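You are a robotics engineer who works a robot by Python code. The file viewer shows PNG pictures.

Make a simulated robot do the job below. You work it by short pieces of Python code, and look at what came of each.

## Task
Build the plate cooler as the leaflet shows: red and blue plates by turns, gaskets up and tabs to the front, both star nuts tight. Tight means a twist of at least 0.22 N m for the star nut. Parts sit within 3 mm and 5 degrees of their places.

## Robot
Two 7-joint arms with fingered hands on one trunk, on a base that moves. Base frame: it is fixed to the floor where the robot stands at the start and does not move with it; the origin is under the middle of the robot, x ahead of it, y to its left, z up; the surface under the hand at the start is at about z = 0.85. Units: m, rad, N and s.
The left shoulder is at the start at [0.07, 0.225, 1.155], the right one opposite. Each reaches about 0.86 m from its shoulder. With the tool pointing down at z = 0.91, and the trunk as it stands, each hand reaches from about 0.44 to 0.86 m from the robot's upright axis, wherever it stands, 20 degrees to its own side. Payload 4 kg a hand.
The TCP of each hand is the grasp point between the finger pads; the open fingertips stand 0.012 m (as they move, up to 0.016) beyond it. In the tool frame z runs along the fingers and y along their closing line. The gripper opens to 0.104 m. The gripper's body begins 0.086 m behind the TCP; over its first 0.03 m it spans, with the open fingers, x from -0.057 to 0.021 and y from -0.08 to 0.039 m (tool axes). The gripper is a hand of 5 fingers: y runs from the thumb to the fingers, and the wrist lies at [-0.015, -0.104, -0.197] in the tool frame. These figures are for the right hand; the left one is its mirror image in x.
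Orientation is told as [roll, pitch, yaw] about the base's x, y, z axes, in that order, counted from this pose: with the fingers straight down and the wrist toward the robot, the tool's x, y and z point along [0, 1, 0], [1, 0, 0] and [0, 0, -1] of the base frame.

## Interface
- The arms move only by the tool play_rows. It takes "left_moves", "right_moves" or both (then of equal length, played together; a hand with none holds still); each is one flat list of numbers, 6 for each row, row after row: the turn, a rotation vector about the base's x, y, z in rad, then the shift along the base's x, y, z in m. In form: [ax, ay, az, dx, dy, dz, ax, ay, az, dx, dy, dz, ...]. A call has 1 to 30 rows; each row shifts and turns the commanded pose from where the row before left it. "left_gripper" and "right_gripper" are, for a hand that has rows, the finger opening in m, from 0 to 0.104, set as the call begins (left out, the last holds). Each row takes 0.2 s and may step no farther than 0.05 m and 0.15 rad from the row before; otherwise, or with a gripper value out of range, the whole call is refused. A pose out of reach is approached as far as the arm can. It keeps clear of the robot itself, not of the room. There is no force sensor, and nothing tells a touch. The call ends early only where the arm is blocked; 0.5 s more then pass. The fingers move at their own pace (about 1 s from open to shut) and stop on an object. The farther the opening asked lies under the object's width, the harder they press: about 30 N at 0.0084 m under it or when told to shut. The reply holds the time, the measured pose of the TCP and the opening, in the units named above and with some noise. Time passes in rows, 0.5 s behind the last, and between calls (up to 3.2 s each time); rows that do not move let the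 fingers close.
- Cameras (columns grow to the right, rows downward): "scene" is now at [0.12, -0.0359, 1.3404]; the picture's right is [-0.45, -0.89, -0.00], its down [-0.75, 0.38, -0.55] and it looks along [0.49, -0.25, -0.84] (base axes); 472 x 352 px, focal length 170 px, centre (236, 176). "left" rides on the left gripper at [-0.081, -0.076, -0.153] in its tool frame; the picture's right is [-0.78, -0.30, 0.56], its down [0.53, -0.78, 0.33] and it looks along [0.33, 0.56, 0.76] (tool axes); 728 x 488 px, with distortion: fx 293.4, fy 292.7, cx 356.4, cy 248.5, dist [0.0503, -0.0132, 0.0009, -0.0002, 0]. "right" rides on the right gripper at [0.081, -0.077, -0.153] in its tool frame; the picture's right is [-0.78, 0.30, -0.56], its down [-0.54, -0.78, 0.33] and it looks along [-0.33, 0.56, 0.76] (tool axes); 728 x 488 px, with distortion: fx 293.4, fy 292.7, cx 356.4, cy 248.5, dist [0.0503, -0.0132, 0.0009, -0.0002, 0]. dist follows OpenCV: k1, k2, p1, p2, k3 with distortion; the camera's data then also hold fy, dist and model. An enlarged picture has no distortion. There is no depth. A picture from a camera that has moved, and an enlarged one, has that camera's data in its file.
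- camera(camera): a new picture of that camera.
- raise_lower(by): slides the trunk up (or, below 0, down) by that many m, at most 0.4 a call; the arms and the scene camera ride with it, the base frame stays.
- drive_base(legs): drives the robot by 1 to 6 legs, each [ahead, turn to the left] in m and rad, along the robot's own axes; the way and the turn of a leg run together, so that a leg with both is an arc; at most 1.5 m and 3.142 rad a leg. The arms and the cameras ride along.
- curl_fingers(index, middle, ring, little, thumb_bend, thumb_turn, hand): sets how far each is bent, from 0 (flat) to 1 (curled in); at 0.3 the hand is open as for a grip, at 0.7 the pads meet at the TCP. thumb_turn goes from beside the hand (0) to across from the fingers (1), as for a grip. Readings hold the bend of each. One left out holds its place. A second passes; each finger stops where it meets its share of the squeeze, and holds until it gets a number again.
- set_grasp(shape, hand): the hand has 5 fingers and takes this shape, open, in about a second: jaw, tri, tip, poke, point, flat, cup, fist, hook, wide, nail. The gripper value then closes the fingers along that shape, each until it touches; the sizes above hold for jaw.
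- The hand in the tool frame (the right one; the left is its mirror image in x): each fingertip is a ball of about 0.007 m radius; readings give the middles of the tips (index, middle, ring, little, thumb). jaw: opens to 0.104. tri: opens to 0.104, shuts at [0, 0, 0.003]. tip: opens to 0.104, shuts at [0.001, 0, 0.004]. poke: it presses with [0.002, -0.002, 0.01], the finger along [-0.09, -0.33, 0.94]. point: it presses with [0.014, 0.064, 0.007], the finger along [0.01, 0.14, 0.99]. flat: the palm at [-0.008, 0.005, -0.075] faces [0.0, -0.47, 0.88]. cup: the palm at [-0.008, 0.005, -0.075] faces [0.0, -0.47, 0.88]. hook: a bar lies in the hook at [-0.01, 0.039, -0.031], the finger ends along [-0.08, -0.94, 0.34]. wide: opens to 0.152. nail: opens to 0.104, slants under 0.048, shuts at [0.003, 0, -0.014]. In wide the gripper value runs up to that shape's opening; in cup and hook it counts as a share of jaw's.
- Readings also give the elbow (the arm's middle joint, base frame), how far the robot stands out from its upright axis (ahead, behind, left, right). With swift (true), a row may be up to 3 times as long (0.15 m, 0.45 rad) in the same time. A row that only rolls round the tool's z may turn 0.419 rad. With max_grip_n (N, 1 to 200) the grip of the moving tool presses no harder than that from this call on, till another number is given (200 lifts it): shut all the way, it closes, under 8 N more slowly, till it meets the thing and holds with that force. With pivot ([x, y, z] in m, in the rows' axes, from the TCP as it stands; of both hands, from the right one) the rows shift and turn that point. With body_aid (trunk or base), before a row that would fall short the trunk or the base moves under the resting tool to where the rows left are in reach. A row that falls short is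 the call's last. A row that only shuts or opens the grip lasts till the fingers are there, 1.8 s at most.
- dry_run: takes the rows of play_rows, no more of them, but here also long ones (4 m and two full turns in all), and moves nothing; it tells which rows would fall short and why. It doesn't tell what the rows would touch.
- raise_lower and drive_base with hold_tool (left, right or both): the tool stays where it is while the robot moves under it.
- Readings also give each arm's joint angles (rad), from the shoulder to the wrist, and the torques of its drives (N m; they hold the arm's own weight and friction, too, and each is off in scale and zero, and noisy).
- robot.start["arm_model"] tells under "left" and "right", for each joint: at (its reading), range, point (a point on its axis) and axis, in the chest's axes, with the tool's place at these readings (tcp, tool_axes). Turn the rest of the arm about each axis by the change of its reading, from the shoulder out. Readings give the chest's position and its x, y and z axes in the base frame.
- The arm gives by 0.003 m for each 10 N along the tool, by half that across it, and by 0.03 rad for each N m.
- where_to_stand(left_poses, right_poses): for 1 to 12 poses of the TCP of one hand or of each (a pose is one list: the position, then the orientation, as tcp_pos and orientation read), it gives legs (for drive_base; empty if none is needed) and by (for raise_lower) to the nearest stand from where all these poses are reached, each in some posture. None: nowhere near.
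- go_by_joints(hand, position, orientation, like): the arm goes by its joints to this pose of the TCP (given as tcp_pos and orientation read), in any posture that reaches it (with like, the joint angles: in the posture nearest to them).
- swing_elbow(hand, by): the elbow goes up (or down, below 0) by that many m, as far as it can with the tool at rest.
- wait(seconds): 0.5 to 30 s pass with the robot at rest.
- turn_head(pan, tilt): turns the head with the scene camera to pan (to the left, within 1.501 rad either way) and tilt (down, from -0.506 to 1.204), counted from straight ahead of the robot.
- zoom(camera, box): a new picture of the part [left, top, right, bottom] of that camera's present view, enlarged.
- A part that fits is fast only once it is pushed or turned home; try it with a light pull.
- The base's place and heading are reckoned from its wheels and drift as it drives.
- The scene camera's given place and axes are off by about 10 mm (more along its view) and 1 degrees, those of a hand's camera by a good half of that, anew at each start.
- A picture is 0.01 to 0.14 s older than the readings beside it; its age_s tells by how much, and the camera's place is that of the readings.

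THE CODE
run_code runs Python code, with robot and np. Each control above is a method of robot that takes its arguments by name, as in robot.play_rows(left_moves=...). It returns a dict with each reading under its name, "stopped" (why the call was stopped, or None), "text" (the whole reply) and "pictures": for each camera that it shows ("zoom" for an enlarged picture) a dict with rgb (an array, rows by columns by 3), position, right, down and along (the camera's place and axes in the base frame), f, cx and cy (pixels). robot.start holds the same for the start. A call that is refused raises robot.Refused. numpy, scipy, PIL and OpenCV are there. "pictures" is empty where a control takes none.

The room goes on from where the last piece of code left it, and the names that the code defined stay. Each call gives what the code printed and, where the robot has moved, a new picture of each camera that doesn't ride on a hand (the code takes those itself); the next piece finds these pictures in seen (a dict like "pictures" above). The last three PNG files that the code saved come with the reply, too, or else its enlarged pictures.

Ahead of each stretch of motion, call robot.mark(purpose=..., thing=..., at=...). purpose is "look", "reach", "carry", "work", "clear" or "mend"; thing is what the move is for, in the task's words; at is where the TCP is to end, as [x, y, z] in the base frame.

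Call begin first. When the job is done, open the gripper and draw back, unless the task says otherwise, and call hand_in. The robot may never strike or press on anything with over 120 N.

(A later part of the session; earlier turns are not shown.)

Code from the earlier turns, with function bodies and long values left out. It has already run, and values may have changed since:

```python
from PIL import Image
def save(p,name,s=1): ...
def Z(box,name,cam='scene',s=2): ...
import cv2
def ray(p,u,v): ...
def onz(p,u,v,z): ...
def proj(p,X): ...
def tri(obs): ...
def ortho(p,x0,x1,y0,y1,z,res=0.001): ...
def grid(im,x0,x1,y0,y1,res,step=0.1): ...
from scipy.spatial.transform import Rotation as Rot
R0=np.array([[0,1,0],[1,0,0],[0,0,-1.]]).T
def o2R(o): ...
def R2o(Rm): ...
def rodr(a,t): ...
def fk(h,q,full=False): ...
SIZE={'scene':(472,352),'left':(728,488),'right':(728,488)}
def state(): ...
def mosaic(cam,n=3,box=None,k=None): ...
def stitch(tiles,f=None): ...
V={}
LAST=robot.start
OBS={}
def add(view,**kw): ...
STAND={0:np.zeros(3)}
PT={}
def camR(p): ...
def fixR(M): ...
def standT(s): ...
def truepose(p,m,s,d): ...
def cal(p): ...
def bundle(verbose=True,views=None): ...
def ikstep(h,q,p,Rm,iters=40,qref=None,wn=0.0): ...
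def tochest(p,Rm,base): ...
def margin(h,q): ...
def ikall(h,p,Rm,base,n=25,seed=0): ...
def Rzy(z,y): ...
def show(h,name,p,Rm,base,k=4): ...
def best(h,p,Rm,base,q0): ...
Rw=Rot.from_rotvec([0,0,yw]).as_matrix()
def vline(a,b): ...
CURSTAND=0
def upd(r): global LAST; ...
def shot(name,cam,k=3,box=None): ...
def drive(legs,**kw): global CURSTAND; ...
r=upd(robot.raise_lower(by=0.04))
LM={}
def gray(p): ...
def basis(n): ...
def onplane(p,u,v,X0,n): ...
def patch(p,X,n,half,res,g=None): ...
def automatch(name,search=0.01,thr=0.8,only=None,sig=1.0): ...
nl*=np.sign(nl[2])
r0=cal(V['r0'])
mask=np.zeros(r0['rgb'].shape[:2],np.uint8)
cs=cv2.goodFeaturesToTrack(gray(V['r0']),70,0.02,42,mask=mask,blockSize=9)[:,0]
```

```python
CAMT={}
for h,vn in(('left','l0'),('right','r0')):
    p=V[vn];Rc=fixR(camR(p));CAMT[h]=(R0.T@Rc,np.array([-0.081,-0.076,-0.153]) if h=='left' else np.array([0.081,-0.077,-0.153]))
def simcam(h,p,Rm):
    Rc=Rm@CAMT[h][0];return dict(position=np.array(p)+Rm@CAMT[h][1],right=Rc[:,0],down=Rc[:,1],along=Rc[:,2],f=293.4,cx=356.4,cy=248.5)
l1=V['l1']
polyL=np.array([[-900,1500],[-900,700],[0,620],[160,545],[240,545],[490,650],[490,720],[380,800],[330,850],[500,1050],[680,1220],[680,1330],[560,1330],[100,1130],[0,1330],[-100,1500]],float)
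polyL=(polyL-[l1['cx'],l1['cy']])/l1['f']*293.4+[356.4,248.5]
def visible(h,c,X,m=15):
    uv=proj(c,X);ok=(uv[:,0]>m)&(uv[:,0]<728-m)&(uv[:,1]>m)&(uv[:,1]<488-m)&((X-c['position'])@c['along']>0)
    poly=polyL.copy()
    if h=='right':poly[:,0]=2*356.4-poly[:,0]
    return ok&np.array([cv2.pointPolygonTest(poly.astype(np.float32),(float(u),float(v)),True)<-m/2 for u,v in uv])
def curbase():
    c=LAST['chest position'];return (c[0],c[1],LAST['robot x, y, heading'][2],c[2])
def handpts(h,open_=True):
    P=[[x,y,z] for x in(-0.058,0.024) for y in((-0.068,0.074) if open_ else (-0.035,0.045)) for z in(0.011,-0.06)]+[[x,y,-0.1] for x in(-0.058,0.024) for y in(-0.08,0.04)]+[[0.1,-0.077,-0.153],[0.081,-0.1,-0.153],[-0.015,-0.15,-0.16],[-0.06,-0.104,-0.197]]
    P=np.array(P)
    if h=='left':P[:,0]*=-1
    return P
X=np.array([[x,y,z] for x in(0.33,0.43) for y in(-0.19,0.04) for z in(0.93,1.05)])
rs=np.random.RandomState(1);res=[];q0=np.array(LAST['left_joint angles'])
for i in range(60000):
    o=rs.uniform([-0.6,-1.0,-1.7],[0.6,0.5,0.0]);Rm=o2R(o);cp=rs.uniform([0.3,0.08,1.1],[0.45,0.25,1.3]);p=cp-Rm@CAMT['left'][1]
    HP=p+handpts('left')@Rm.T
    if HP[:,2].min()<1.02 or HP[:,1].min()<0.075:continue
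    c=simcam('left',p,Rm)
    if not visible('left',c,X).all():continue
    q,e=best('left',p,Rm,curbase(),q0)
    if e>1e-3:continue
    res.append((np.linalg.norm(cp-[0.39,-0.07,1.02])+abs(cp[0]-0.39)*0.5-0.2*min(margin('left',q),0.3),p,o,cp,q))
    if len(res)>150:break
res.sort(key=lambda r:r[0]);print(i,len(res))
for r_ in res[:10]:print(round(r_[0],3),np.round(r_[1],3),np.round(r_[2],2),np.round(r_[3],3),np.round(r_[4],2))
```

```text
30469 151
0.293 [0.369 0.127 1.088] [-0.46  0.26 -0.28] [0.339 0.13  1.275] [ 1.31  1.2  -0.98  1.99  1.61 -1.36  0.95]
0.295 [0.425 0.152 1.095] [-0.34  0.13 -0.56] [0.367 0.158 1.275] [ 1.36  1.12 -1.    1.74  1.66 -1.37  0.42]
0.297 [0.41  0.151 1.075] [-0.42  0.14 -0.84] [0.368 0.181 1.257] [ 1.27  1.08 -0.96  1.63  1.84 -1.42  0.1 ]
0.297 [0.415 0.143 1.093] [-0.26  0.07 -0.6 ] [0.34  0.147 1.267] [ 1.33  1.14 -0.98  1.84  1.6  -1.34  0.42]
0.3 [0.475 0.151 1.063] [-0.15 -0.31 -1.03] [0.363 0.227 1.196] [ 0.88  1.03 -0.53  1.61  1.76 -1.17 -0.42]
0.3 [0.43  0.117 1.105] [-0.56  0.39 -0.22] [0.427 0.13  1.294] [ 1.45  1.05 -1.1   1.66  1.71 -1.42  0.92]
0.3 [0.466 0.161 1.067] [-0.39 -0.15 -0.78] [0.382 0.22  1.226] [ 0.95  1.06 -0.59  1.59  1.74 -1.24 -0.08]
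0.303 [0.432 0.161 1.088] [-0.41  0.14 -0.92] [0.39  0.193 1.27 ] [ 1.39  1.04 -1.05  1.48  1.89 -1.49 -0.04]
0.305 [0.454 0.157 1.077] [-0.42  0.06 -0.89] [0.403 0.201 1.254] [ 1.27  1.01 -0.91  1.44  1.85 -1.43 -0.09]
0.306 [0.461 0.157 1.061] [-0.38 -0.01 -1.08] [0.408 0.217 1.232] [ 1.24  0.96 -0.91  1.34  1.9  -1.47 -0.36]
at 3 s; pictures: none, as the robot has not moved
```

```python
from scipy.spatial.transform import Slerp
CMD={h:(np.array(LAST[h+'_tcp_pos']),o2R(LAST[h+'_orientation'])) for h in('left','right')}
def meas(h): return np.array(LAST[h+'_tcp_pos']),o2R(LAST[h+'_orientation'])
def dense(start,wps,blend=0.04):
    P=[np.array(start[0],float)]+[np.array(w[0],float) for w in wps];Rs=[start[1]]+[w[1] for w in wps]
    pts=[];rots=[];cost=[0]
    for i in range(len(P)-1):
        rv=Rot.from_matrix(Rs[i+1]@Rs[i].T).as_rotvec();L=max(np.linalg.norm(P[i+1]-P[i]),np.linalg.norm(rv)/3);n=max(2,int(L/0.001))
        for t in np.arange(n)/n: pts.append(P[i]+t*(P[i+1]-P[i]));rots.append(Rot.from_rotvec(rv*t).as_matrix()@Rs[i])
    pts.append(P[-1]);rots.append(Rs[-1]);pts=np.array(pts);rots=np.array(rots)
    k=int(blend/0.001/2)
    if k>0 and len(wps)>1:
        N=len(pts);cp=np.concatenate([np.zeros((1,3)),np.cumsum(pts,0)]);cr=np.concatenate([np.zeros((1,3,3)),np.cumsum(rots,0)])
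        i=np.arange(N);w=np.minimum(k,np.minimum(i,N-1-i))
        pts=(cp[i+w+1]-cp[i-w])/(2*w+1)[:,None];rots=Rot.from_matrix((cr[i+w+1]-cr[i-w])/(2*w+1)[:,None,None]).as_matrix()
    return pts,rots
def mkposes(start,wps,v=0.04,w=0.14,v0=None,v1=None,blend=0.04,n=None):
    pts,rots=dense(start,wps,blend)
    dp=np.linalg.norm(np.diff(pts,axis=0),axis=1);da=np.linalg.norm(Rot.from_matrix(rots[1:]@rots[:-1].transpose(0,2,1)).as_rotvec(),axis=1)
    s=np.concatenate([[0],np.cumsum(np.maximum(dp,da*v/w))]);sm=(s[1:]+s[:-1])/2
    v0=v0 or v*0.5;v1=v1 or v*0.35;acc=0.012
    sp=np.minimum(v,np.minimum(np.sqrt(v0**2+2*acc*sm),np.sqrt(v1**2+2*acc*0.5*(s[-1]-sm))))
    t=np.concatenate([[0],np.cumsum(np.diff(s)/sp)])+np.arange(len(s))*1e-9
    n=max(n or 0,int(np.ceil(t[-1]-1e-4)),1);ts=np.arange(1,n+1)/n*t[-1]
    sl=Slerp(t,Rot.from_matrix(rots))
    return [(np.array([np.interp(x,t,pts[:,j]) for j in range(3)]),sl(min(x,t[-1])).as_matrix()) for x in ts]
def torows(start,poses):
    rows=[];p,Rm=start
    for p2,R2 in poses:
        rows.append(np.concatenate([Rot.from_matrix(R2@Rm.T).as_rotvec(),p2-p]));p,Rm=p2,R2
    return np.array(rows)
def simq(h,poses,q=None,base=None,wn=0.3):
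    q=np.array(LAST[h+'_joint angles']) if q is None else q;base=base or curbase();out=[]
    for p,Rm in poses:
        pc,Rc=tochest(p,Rm,base);q,e=ikstep(h,q,pc,Rc,3,wn=wn);q,e=ikstep(h,q,pc,Rc,12);out.append((q,e))
    return out
def dry(h,wps,start=None,**kw):
    start=start or CMD[h];ps=mkposes(start,wps,**kw)
    if len(ps)>30: ps=[ps[int(round(i))] for i in np.linspace(len(ps)/30-1,len(ps)-1,30)]
    r=robot.dry_run(**{h+'_moves':torows(CMD[h],ps).ravel().tolist()});print(r['text']);return r
def play(d,grip={},**kw):
    n=max(len(v) for v in d.values());d={h:list(v)+[v[-1]]*(n-len(v)) for h,v in d.items()}
    nch=int(np.ceil(n/30));sz=int(np.ceil(n/nch))
    for a in range(0,n,sz):
        args=dict(kw)
        for h,ps in d.items():
            args[h+'_moves']=torows(CMD[h],ps[a:a+sz]).ravel().tolist()
            if a==0 and grip.get(h) is not None:args[h+'_gripper']=float(grip[h])
        r=upd(robot.play_rows(**args))
        bad=False
        for h,ps in d.items():
            CMD[h]=ps[a:a+sz][-1];p,Rm=meas(h);e=p-CMD[h][0];ea=Rot.from_matrix(Rm@CMD[h][1].T).as_rotvec()
            if a+sz>=n or r.get('stopped'):print(h,'rows',n,'p',p,'err',np.round(e*1e3,1),np.round(ea,3),'gap',r[h+'_finger_gap'],'q',r[h+'_joint angles'])
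            if np.linalg.norm(e)>0.01 or np.linalg.norm(ea)>0.06:bad=True
        extra=[l for l in r['text'].split('\n') if not l.startswith(('time_s','left_','right_','trunk travel','robot x','stands out','chest','head pan'))]
        if extra:print(extra)
        if r.get('stopped') or bad: raise RuntimeError('move fell short')
    return r
def move(h,wps,grip=None,play_kw={},**kw):
    return play({h:mkposes(CMD[h],wps,**kw)},{h:grip},**play_kw)
PARK_L=(np.array([0.47,0.16,1.08]),o2R([-0.2,-0.3,-1.0]))
wps=[(np.array([0.40,0.02,1.15]),o2R([-0.1,-0.15,-0.7])),PARK_L]
dry('left',wps,blend=0.15)
print(simq('left',mkposes(CMD['left'],wps,blend=0.15))[-1])
```

```text
every row is in reach
left fingertips at the last pose, as now bent (base frame): [[0.493, 0.109, 1.097], [0.508, 0.116, 1.093], [0.524, 0.125, 1.094], [0.535, 0.141, 1.108], [0.438, 0.206, 1.062]]
(array([ 1.2685,  1.2011, -1.0655,  1.5985,  2.0342, -0.9976, -0.4587]), np.float64(1.9746086582680372e-07))
at 3 s; pictures: scene
```

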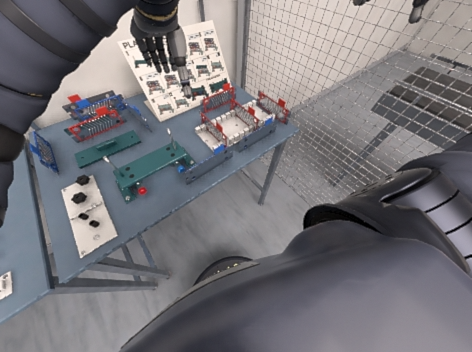

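```python
robot.mark(purpose='clear',thing='left hand beside the cooler',at=PARK_L[0].tolist())
move('left',wps,blend=0.15,v=0.048)
pre=np.array([0.345,-0.335,1.08]);Rg=Rw@Rzy([0,0,-1],[0,-1,0])
q,e=best('right',pre,Rg,curbase(),[1.91,0.76,-2.07,1.67,-1.78,1.77,-0.74]);print(q,e)
q0=np.array(LAST['right_joint angles']);b=curbase();Rz=Rot.from_rotvec([0,0,b[2]]).as_matrix()
for t in np.linspace(0,1,9):
    p,Rm,pts,_=fk('right',q0+t*(q-q0),True);print(round(t,2),Rz@p+[b[0],b[1],b[3]],Rz@pts[3]+[b[0],b[1],b[3]])
```

```text
left rows 11 p [0.4696 0.1588 1.0812] err [-0.4 -1.2  1.2] [-0.006 -0.    -0.004] gap 0.1037 q [1.028, 1.115, -0.707, 1.599, 1.887, -1.126, -0.398]
["left joints allow a turn about the tool's z of: [2.269, -3.665]"]
[ 2.1     0.4336 -2.0975  1.5326 -1.5484  1.7729 -0.8404] 2.0932897163522948e-07
0.0 [ 0.0781 -0.5428  1.2918] [-0.2231 -0.531   1.2482]
0.12 [ 0.1604 -0.6504  1.2777] [-0.2089 -0.5388  1.1972]
0.25 [ 0.2422 -0.7066  1.2904] [-0.1719 -0.542   1.1574]
0.38 [ 0.3367 -0.6643  1.3358] [-0.1182 -0.539   1.1365]
0.5 [ 0.4186 -0.507   1.3789] [-0.057  -0.5286  1.1391]
0.62 [ 0.4435 -0.2875  1.35  ] [ 0.0018 -0.5096  1.1655]
0.75 [ 0.4085 -0.1378  1.2189] [ 0.0491 -0.4817  1.2123]
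0.88 [ 0.3664 -0.1693  1.0763] [ 0.0783 -0.4453  1.2731]
1.0 [ 0.345 -0.335  1.08 ] [ 0.0857 -0.4012  1.34  ]
at 6 s; pictures: scene
```

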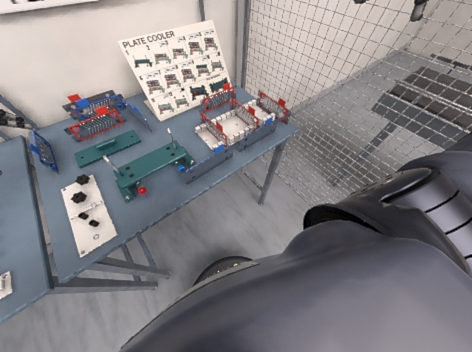

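```python
def goj(h,p,Rm,like=None):
    kw=dict(hand=h,position=[float(x) for x in p],orientation=[float(x) for x in R2o(Rm)])
    if like is not None:kw['like']=[float(x) for x in like]
    r=upd(robot.go_by_joints(**kw));CMD[h]=(np.array(p,float),Rm);pm,Rr=meas(h)
    print(h,'p',pm,'err',np.round((pm-p)*1e3,1),np.round(Rot.from_matrix(Rr@Rm.T).as_rotvec(),3),'q',r[h+'_joint angles'],r['time_s']);return r
pre=np.array([0.345,-0.335,1.15])
mid=(np.array([0.25,-0.42,1.24]),o2R([0,0,-0.9]))
dry('right',[mid])
qm=simq('right',mkposes(CMD['right'],[mid]))[-1][0];print(qm)
for q0 in([1.91,0.76,-2.07,1.67,-1.78,1.77,-0.74],[1.6,1.2,-1.6,1.67,-1.78,1.9,-0.9]):
    pc,Rc=tochest(pre,Rg,curbase());q,e=ikstep('right',q0,pc,Rc);print(q,e)
    for t in np.linspace(0,1,9):
        p,Rm,pts,_=fk('right',qm+t*(q-qm),True);HP=(p+handpts('right')@Rm.T)@Rz.T+[b[0],b[1],b[3]];print(round(t,2),Rz@p+[b[0],b[1],b[3]],HP.min(0))
```

```text
every row is in reach
right fingertips at the last pose, as now bent (base frame): [[0.29, -0.461, 1.239], [0.278, -0.472, 1.238], [0.264, -0.483, 1.242], [0.251, -0.49, 1.261], [0.213, -0.373, 1.24]]
[-0.3097  2.344   0.6881  1.831   1.7108 -1.4285  1.3456]
[ 2.2379  0.3966 -2.1221  1.4502 -1.4496  1.8221 -0.9555] 9.16296117012505e-07
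0.0 [ 0.25 -0.42  1.24] [ 0.1384 -0.514   1.229 ]
0.12 [ 0.2532 -0.5797  1.3026] [ 0.0745 -0.6715  1.2595]
0.25 [ 0.2429 -0.6792  1.3167] [ 0.0357 -0.7524  1.256 ]
0.38 [ 0.2831 -0.6814  1.2978] [ 0.0584 -0.7493  1.2291]
0.5 [ 0.3642 -0.5709  1.28  ] [ 0.1347 -0.6539  1.1514]
0.62 [ 0.4161 -0.3794  1.2542] [ 0.2178 -0.5438  1.1306]
0.75 [ 0.3998 -0.2175  1.1812] [ 0.2692 -0.4158  1.1006]
0.88 [ 0.3636 -0.2092  1.0993] [ 0.2772 -0.319   1.0314]
1.0 [ 0.345 -0.335  1.15 ] [ 0.2822 -0.4104  1.139 ]
[ 2.1661  0.4319 -2.0043  1.4502 -1.5326  1.9011 -0.9489] 7.198237064997724e-06
0.0 [ 0.25 -0.42  1.24] [ 0.1384 -0.514   1.229 ]
0.12 [ 0.2572 -0.5766  1.3077] [ 0.0763 -0.6681  1.2639]
0.25 [ 0.2461 -0.6748  1.33  ] [ 0.0367 -0.7456  1.2678]
0.38 [ 0.2801 -0.6782  1.3155] [ 0.0545 -0.748   1.2395]
0.5 [ 0.3543 -0.5728  1.2936] [ 0.1251 -0.6547  1.1591]
0.62 [ 0.405  -0.3896  1.2586] [ 0.2067 -0.5546  1.1373]
0.75 [ 0.3933 -0.2341  1.1806] [ 0.2617 -0.4324  1.1   ]
0.88 [ 0.3615 -0.2228  1.1007] [ 0.2751 -0.3305  1.0334]
1.0 [ 0.345 -0.335  1.15 ] [ 0.2822 -0.4104  1.139 ]
at 6 s; pictures: scene
```

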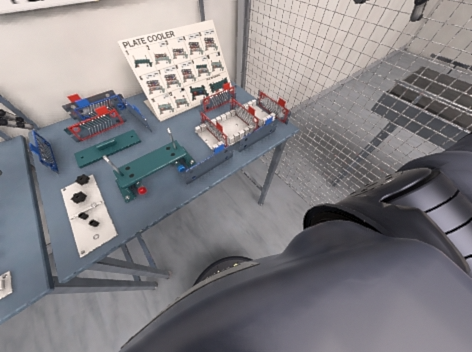

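```python
s1=cal(V['s1'])
for z in(0.0,0.1,0.15):print(z,onz(s1,1440,862,z),onz(s1,1730,1130,z))
qm=np.array(LAST['right_joint angles'])
pre=np.array([0.345,-0.335,1.16]);pc,Rc=tochest(pre,Rg,curbase());q,e=ikstep('right',[1.91,0.76,-2.07,1.67,-1.78,1.77,-0.74],pc,Rc);print(q,e)
for t in np.linspace(0,1,11):
    p,Rm,pts,_=fk('right',qm+t*(q-qm),True);HP=(p+handpts('right')@Rm.T)@Rz.T+[b[0],b[1],b[3]];print(round(t,2),Rz@p+[b[0],b[1],b[3]],HP.min(0))
```

```text
0.0 [ 0.5752 -1.0019  0.    ] [-0.0569 -0.9575 -0.    ]
0.1 [ 0.5298 -0.9327  0.1   ] [-0.0566 -0.8915  0.1   ]
0.15 [ 0.5071 -0.8981  0.15  ] [-0.0565 -0.8585  0.15  ]
[ 2.2499  0.3931 -2.1158  1.4342 -1.4444  1.8366 -0.9732] 1.373250827408783e-06
0.0 [ 0.0781 -0.5428  1.2918] [-0.0709 -0.6175  1.2808]
0.1 [ 0.1448 -0.6319  1.2833] [-0.0389 -0.7104  1.2484]
0.2 [ 0.2082 -0.6959  1.2904] [ 0.0118 -0.7645  1.2356]
0.3 [ 0.2787 -0.7073  1.3213] [ 0.0692 -0.7635  1.2552]
0.4 [ 0.3537 -0.6466  1.3722] [ 0.1337 -0.7145  1.2465]
0.5 [ 0.4142 -0.5115  1.4169] [ 0.1937 -0.5787  1.2413]
0.6 [ 0.4385 -0.3328  1.4137] [ 0.2388 -0.4806  1.2603]
0.7 [ 0.4242 -0.1792  1.3372] [ 0.2667 -0.3768  1.2398]
0.8 [ 0.3939 -0.126   1.2147] [ 0.2819 -0.2968  1.1398]
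0.9 [ 0.3705 -0.1977  1.1293] [ 0.2897 -0.297   1.0662]
1.0 [ 0.345 -0.335  1.16 ] [ 0.2822 -0.4104  1.149 ]
at 6 s; pictures: none, as the robot has not moved
```

```python
robot.mark(purpose='reach',thing='red plate 1',at=[0.345,-0.335,0.955])
try:
    goj('right',pre,Rg,like=q)
    shot('r2','right',3,[0,0,480,488]);shot('l2','left',3,[240,0,728,400])
    for n in('r2','l2'): save(V[n],n+'.png')
except robot.Refused as ex: print('refused',ex)
```

```text
right p [ 0.3449 -0.336   1.1605] err [-0.1 -1.   0.5] [ 0.002 -0.    -0.001] q [2.22, 0.41, -2.07, 1.438, -1.478, 1.866, -0.963] 12.2
at 12 s; pictures: scene, r2.png, l2.png
```

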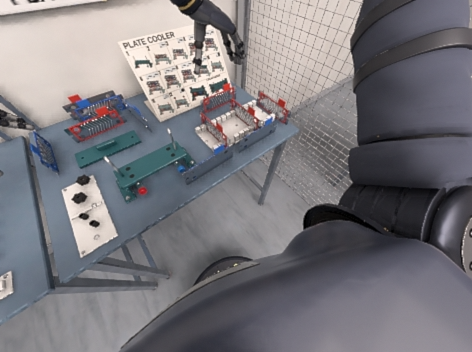

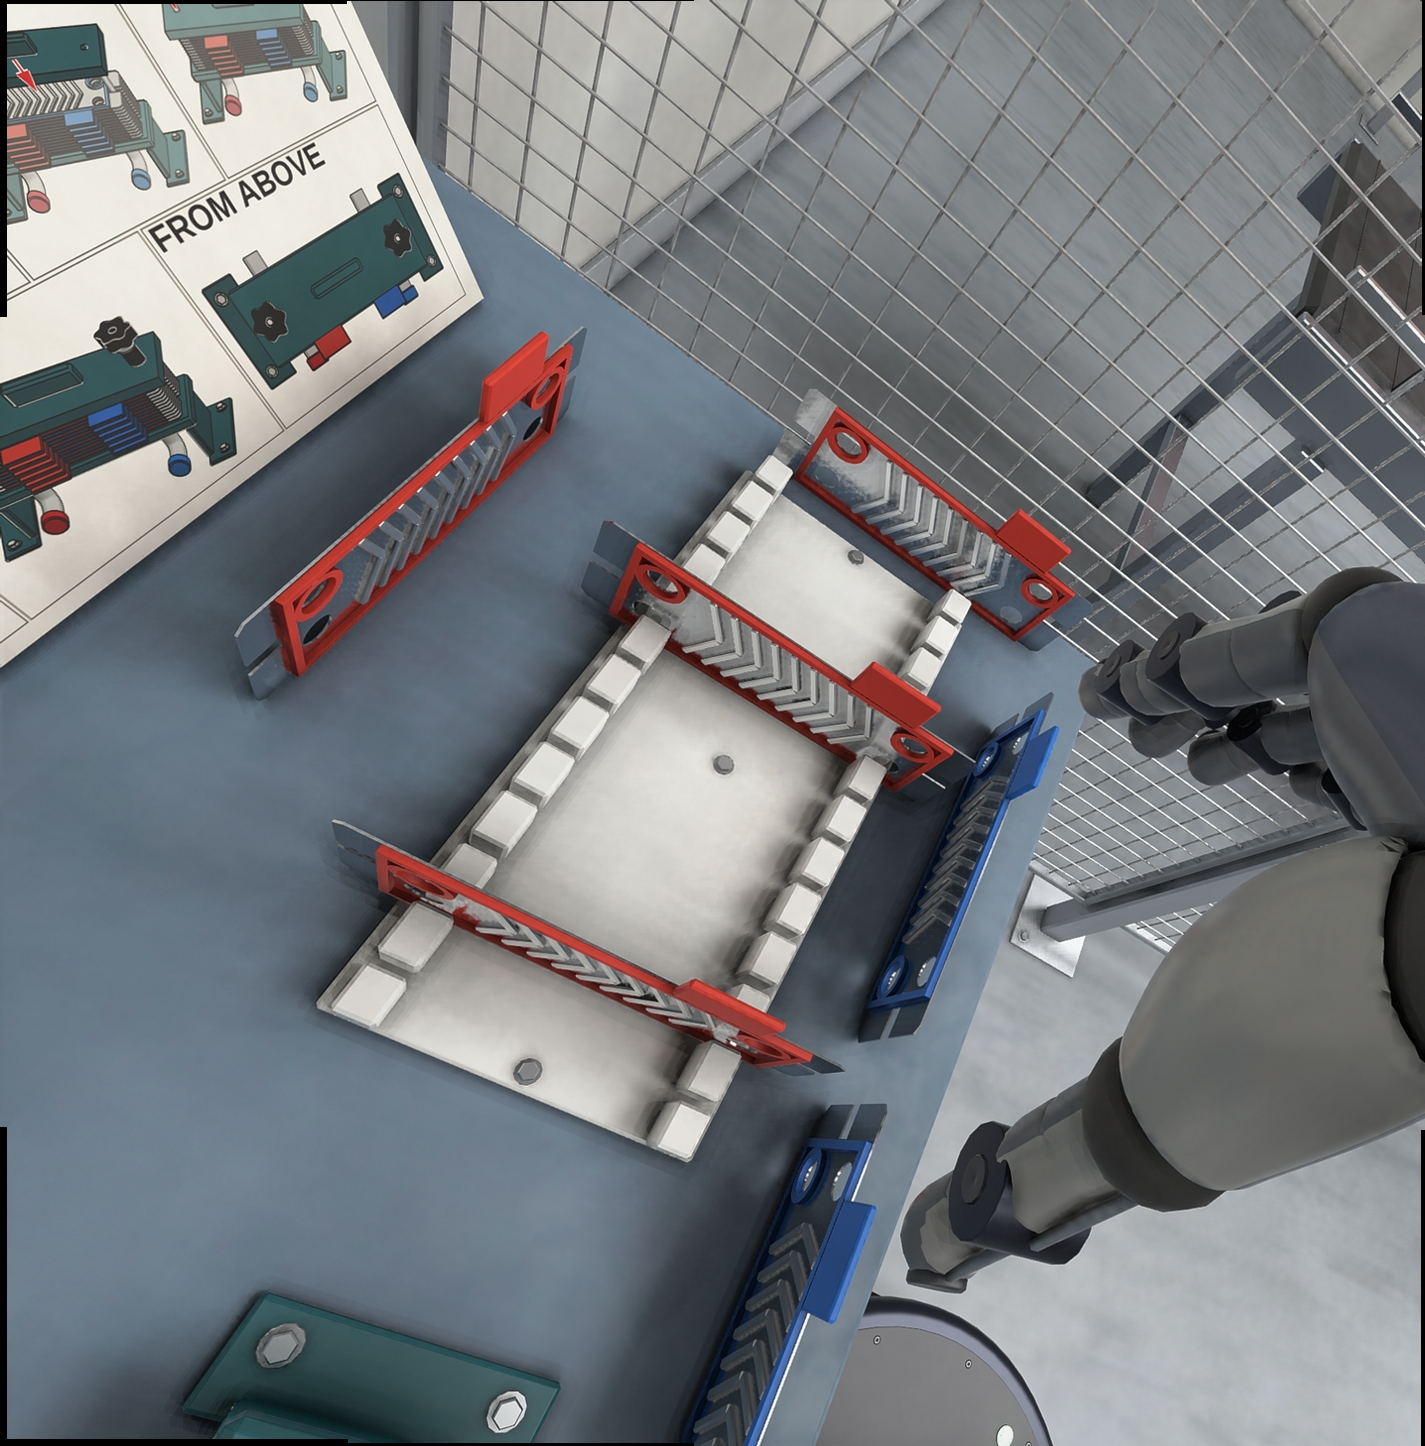

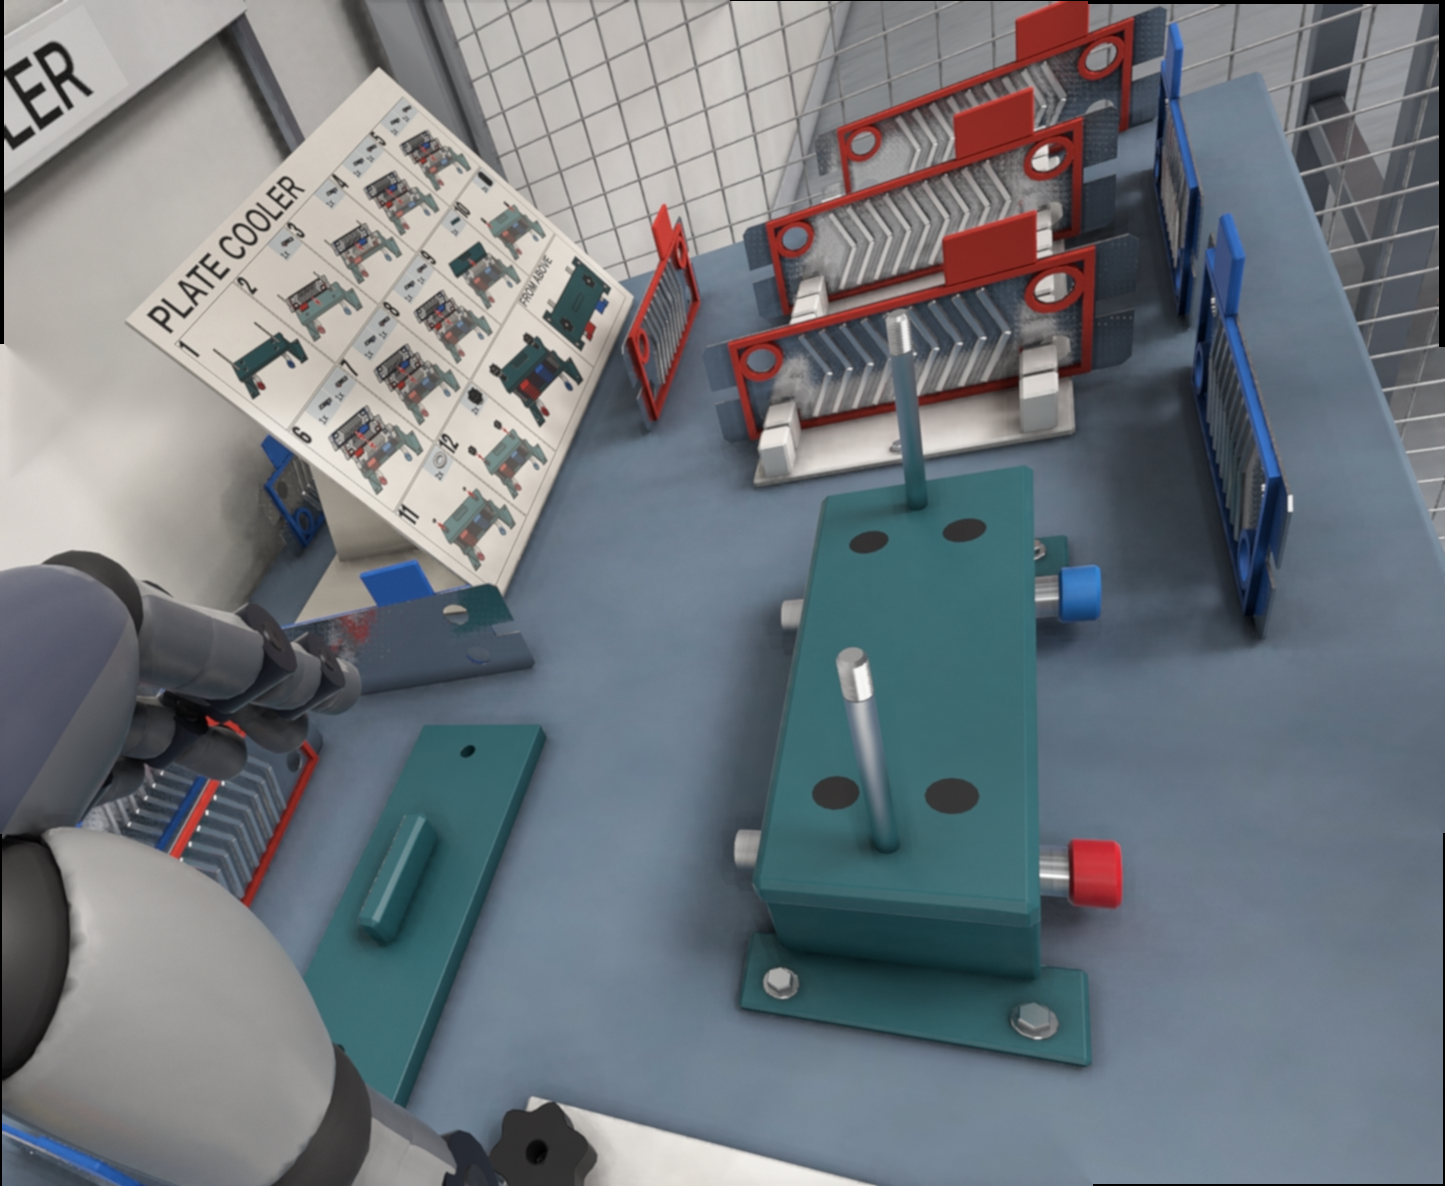

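```python
OBS.pop(('l1','cvRR'))
add('r2',lBR=(484,299),bRR=(281,1344),bRF=(508,1412),rk1=(528,1071),rk2=(724,764),rk3=(856,556))
add('l2',lTL=(125,321),lTR=(379,67),cvHR=(468,751),cvRR=(424,725),pRR=(868,542),pRF=(964,530),pLR=(835,792),pLF=(952,795),rodR=(897,314),rodL=(852,657),bLF=(1035,1017),bLR=(779,979),nut1=(536,1152))
bundle(False)
for v in('r2','l2'): print(v,automatch(v,0.005))
bundle()
```

```text
r2 9
l2 75
iters 2 cost 34.763245317098644 nobs 502
scene [-0.006   0.0118 -0.0091 -0.001   0.0298  0.004 ] sd [0.0023 0.002  0.004  0.0022 0.0024 0.0024]
left [-0.0078  0.0028  0.0102  0.0099 -0.0119  0.0048] sd [0.0029 0.0016 0.0028 0.0025 0.0019 0.0021]
right [-0.0025 -0.003   0.0006 -0.0023  0.0042 -0.0075] sd [0.002  0.0017 0.0036 0.002  0.0024 0.0021]
stand 1 [-0.0027  0.0006  0.0004] [0.0012 0.0011 0.0012]
l0 41 med 0.14 d [ 0.      0.0001  0.0004 -0.0012 -0.0009 -0.0007] []
l1 71 med 0.16 d [-0.      0.0003 -0.      0.0006  0.0006  0.0012] []
l2 82 med 0.11 d [-0.0001 -0.0004 -0.0003  0.0008  0.0001 -0.0004] []
r0 79 med 0.09 d [ 0.0003 -0.     -0.0003 -0.0006  0.0011  0.0012] []
r1 56 med 0.09 d [-0.0002  0.0002  0.0004 -0.0013 -0.0004 -0.0005] []
r2 15 med 0.28 d [-0.0001 -0.0002 -0.0001  0.0018 -0.0006 -0.0008] []
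s0 91 med 0.08 d [ 0.0001  0.0001 -0.     -0.0004  0.0004 -0.0001] []
s1 67 med 0.11 d [-0.0001 -0.      0.      0.0004 -0.0002  0.0001] []
lBL [ 0.6369 -0.2111  0.8557] [0.0014 0.0012 0.0031]
lTL [ 0.7875 -0.2213  1.1163] [0.0017 0.0012 0.0034]
lTR [ 0.756  -0.6396  1.1177] [0.0019 0.0016 0.0036]
cvHR [ 0.6167 -0.0718  0.8628] [0.0013 0.0014 0.0029]
cvRR [ 0.6541 -0.0963  0.8618] [0.0014 0.0014 0.003 ]
bRF [ 0.3448 -0.1853  0.8576] [0.0013 0.0016 0.003 ]
pRR [ 0.4063 -0.1377  0.916 ] [0.0012 0.0016 0.003 ]
pRF [ 0.3702 -0.1355  0.9157] [0.0012 0.0016 0.003 ]
pLR [0.4164 0.0058 0.9157] [0.0013 0.0018 0.003 ]
rodR [ 0.3866 -0.1584  1.0099] [0.0012 0.0016 0.0031]
rk1 [ 0.3976 -0.2944  0.8585] [0.0012 0.0014 0.003 ]
rk2 [ 0.3863 -0.4565  0.8588] [0.0013 0.0013 0.0032]
rk3 [ 0.3754 -0.619   0.859 ] [0.0015 0.0016 0.0033]
nut2 [0.455  0.1736 0.8755] [0.0018 0.0022 0.0031]
lFoot [ 0.826  -0.2246  0.856 ] [0.0036 0.0014 0.0041]
bRR [ 0.4248 -0.1911  0.8582] [0.0012 0.0015 0.0031]
lBR [ 0.6058 -0.6281  0.86  ] [0.0017 0.0018 0.0037]
bLF [0.3614 0.0603 0.8578] [0.0015 0.002  0.0029]
cvHL [0.6329 0.1156 0.862 ] [0.0087 0.0027 0.0075]
pLF [0.3802 0.0082 0.9156] [0.0014 0.0019 0.003 ]
rodL [0.3996 0.0294 1.009 ] [0.0014 0.0019 0.0031]
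nut1 [0.5184 0.1437 0.8753] [0.0017 0.0019 0.0031]
tr1 [0.5345 0.2067 0.8547] [0.0064 0.0036 0.0069]
tr2 [0.2838 0.2238 0.8551] [0.0025 0.0031 0.0047]
at 12 s; pictures: none, as the robot has not moved
```

```python
def zshot(name,cam,X,k=6,pad=10,like=None):
    """high zoom mosaic around world points X"""
    b=robot.camera(camera=cam)['pictures'][cam];b['cam']=cam;b['stand']=CURSTAND
    uv=proj(cal(b),X);W,H=SIZE[cam]
    box=[max(0,uv[:,0].min()-pad),max(0,uv[:,1].min()-pad),min(W,uv[:,0].max()+pad),min(H,uv[:,1].max()+pad)]
    p=shot(name,cam,k,box)
    if like:p['d']=V[like]['d'].copy()
    return p
Xa=np.array([[x,-0.335,z] for x in(0.28,0.51) for z in(0.855,0.96)])
zshot('l2a','left',Xa,like='l2');save(V['l2a'],'a.png')
Xb=np.array([[x,-0.5,z] for x in(0.27,0.5) for z in(0.855,0.96)])
zshot('r2b','right',Xb,like='r2');save(V['r2b'],'b.png')
```

```text
at 12 s; pictures: a.png, b.png
```

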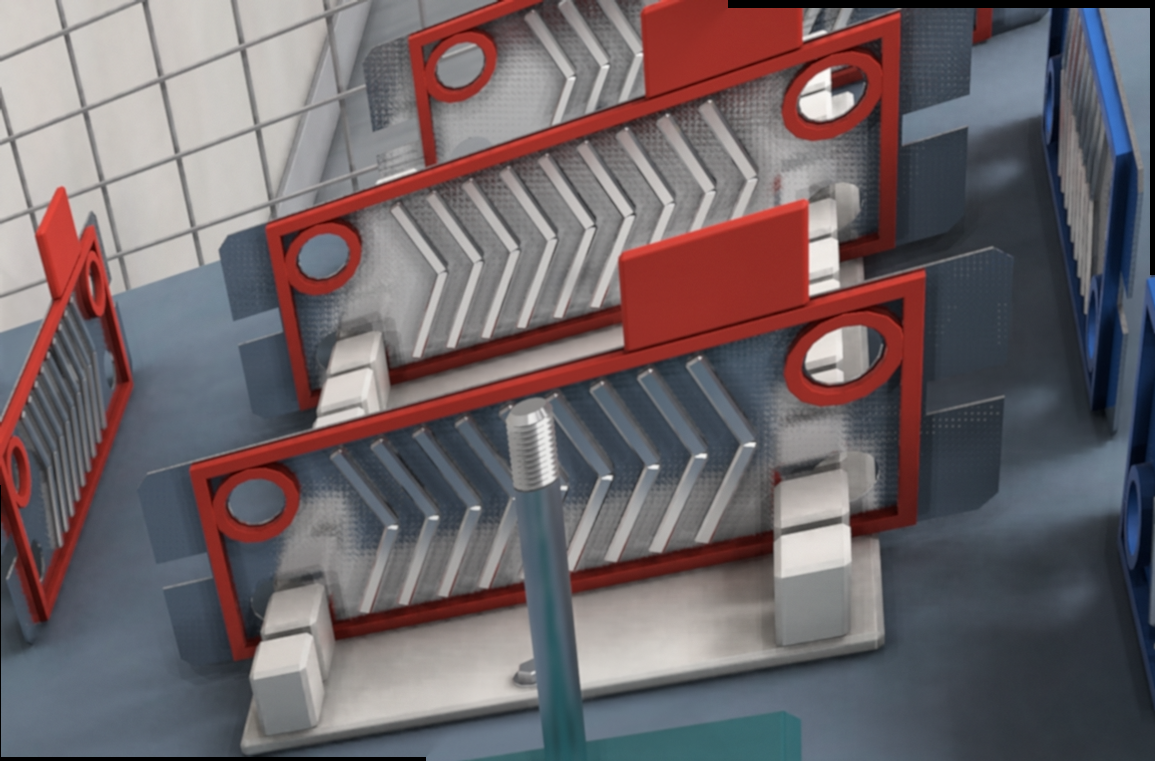

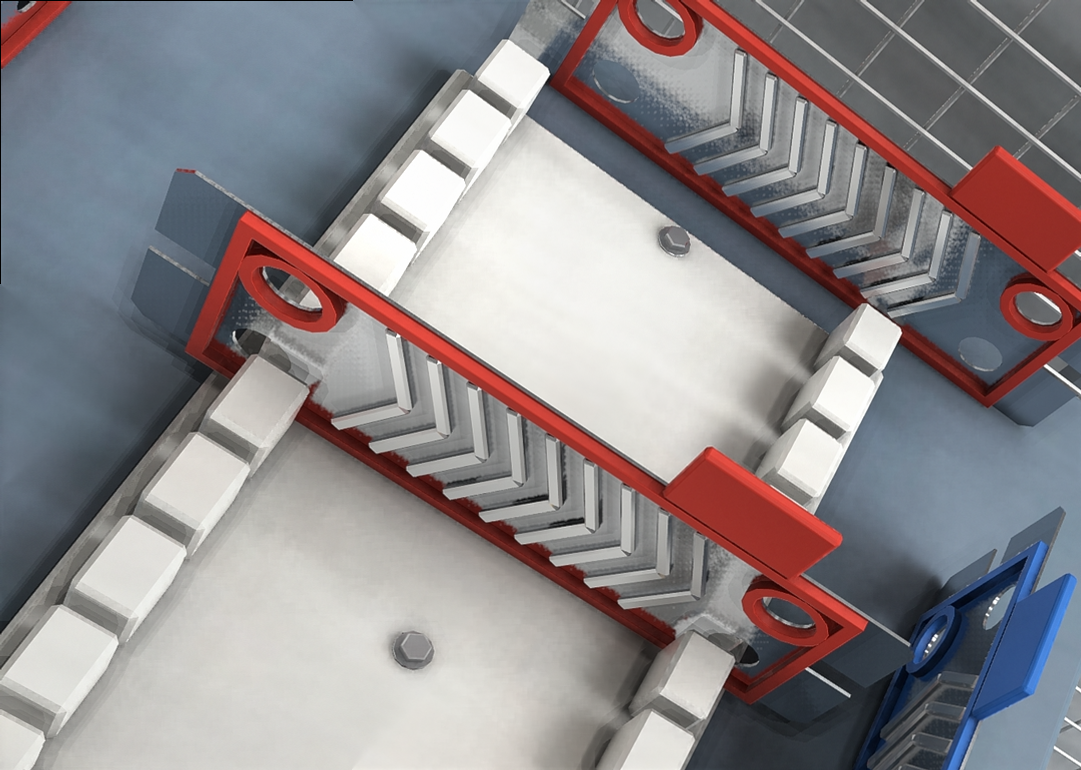

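```python
A=cal(V['l2a']);Bv=cal(V['r2b'])
c={'gTL':((266,226),(241,221)),'gTR':((902,14),(862,634)),'gBL':((301,410),(185,352)),'gBR':((894,249),(748,704)),'tBL':((645,97),(664,497)),'tBR':((802,50),(790,579)),'rL':((324,258),(292,293)),'rR':((833,94),(784,611))}
Q={}
for k,(a,b_) in c.items():Q[k],e=tri([(A,*a),(Bv,*b_)]);print(k,Q[k],np.round(e,4))
u=Q['gTR']-Q['gTL']+Q['gBR']-Q['gBL'];print(np.linalg.norm(u)/2);u/=np.linalg.norm(u)
v=Q['gTR']-Q['gBR']+Q['gTL']-Q['gBL'];print(np.linalg.norm(v)/2);v-=u*(v@u);v/=np.linalg.norm(v);print(u,v)
C0=sum(Q[k] for k in('gTL','gTR','gBL','gBR'))/4
def rect(p,C,u,v,ur,vr,res=0.0002,gridmm=10):
    us=np.arange(ur[0],ur[1],res);vs=np.arange(vr[1],vr[0],-res)
    P=C+us[None,:,None]*u+vs[:,None,None]*v;uv=proj(p,P.reshape(-1,3)).astype(np.float32).reshape(len(vs),len(us),2)
    im=cv2.remap(p['rgb'],uv[...,0],uv[...,1],cv2.INTER_CUBIC)
    if gridmm:
        for a in np.arange(np.ceil(ur[0]*1e3/gridmm)*gridmm,ur[1]*1e3,gridmm):
            x=int(round((a/1e3-ur[0])/res));im[::4,min(x,im.shape[1]-1)]=(255,255,0);cv2.putText(im,'%d'%a,(x+1,10),0,0.35,(255,255,0),1)
        for a in np.arange(np.ceil(vr[0]*1e3/gridmm)*gridmm,vr[1]*1e3,gridmm):
            y=int(round((vr[1]-a/1e3)/res));im[min(y,im.shape[0]-1),::4]=(255,255,0);cv2.putText(im,'%d'%a,(1,y-1),0,0.35,(255,255,0),1)
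    return im
w=np.cross(u,v)
Image.fromarray(np.vstack([rect(Bv,C0,u,v,(-.12,.12),(-.045,.07)),rect(Bv,C0-0.003*w,u,v,(-.12,.12),(-.045,.045)),rect(A,C0-0.003*w,u,v,(-.12,.12),(-.045,.045))])).save('a.png')
```

```text
gTL [ 0.4709 -0.4996  0.9297] [0. 0.]
gTR [ 0.2956 -0.4868  0.9294] [0.0003 0.0003]
gBL [ 0.4711 -0.5006  0.8585] [0.0001 0.0001]
gBR [ 0.2958 -0.4887  0.8578] [0.0001 0.0001]
tBL [ 0.3582 -0.492   0.9303] [0.0004 0.0004]
tBR [ 0.3188 -0.4913  0.9276] [0.0002 0.0002]
rL [ 0.4549 -0.5007  0.9114] [0. 0.]
rR [ 0.3117 -0.4917  0.9111] [0.0006 0.0006]
0.175701348954296
0.07145179172068822
[-0.9975  0.0703 -0.0031] [-0.0017  0.02    0.9998]
at 12 s; pictures: a.png
```

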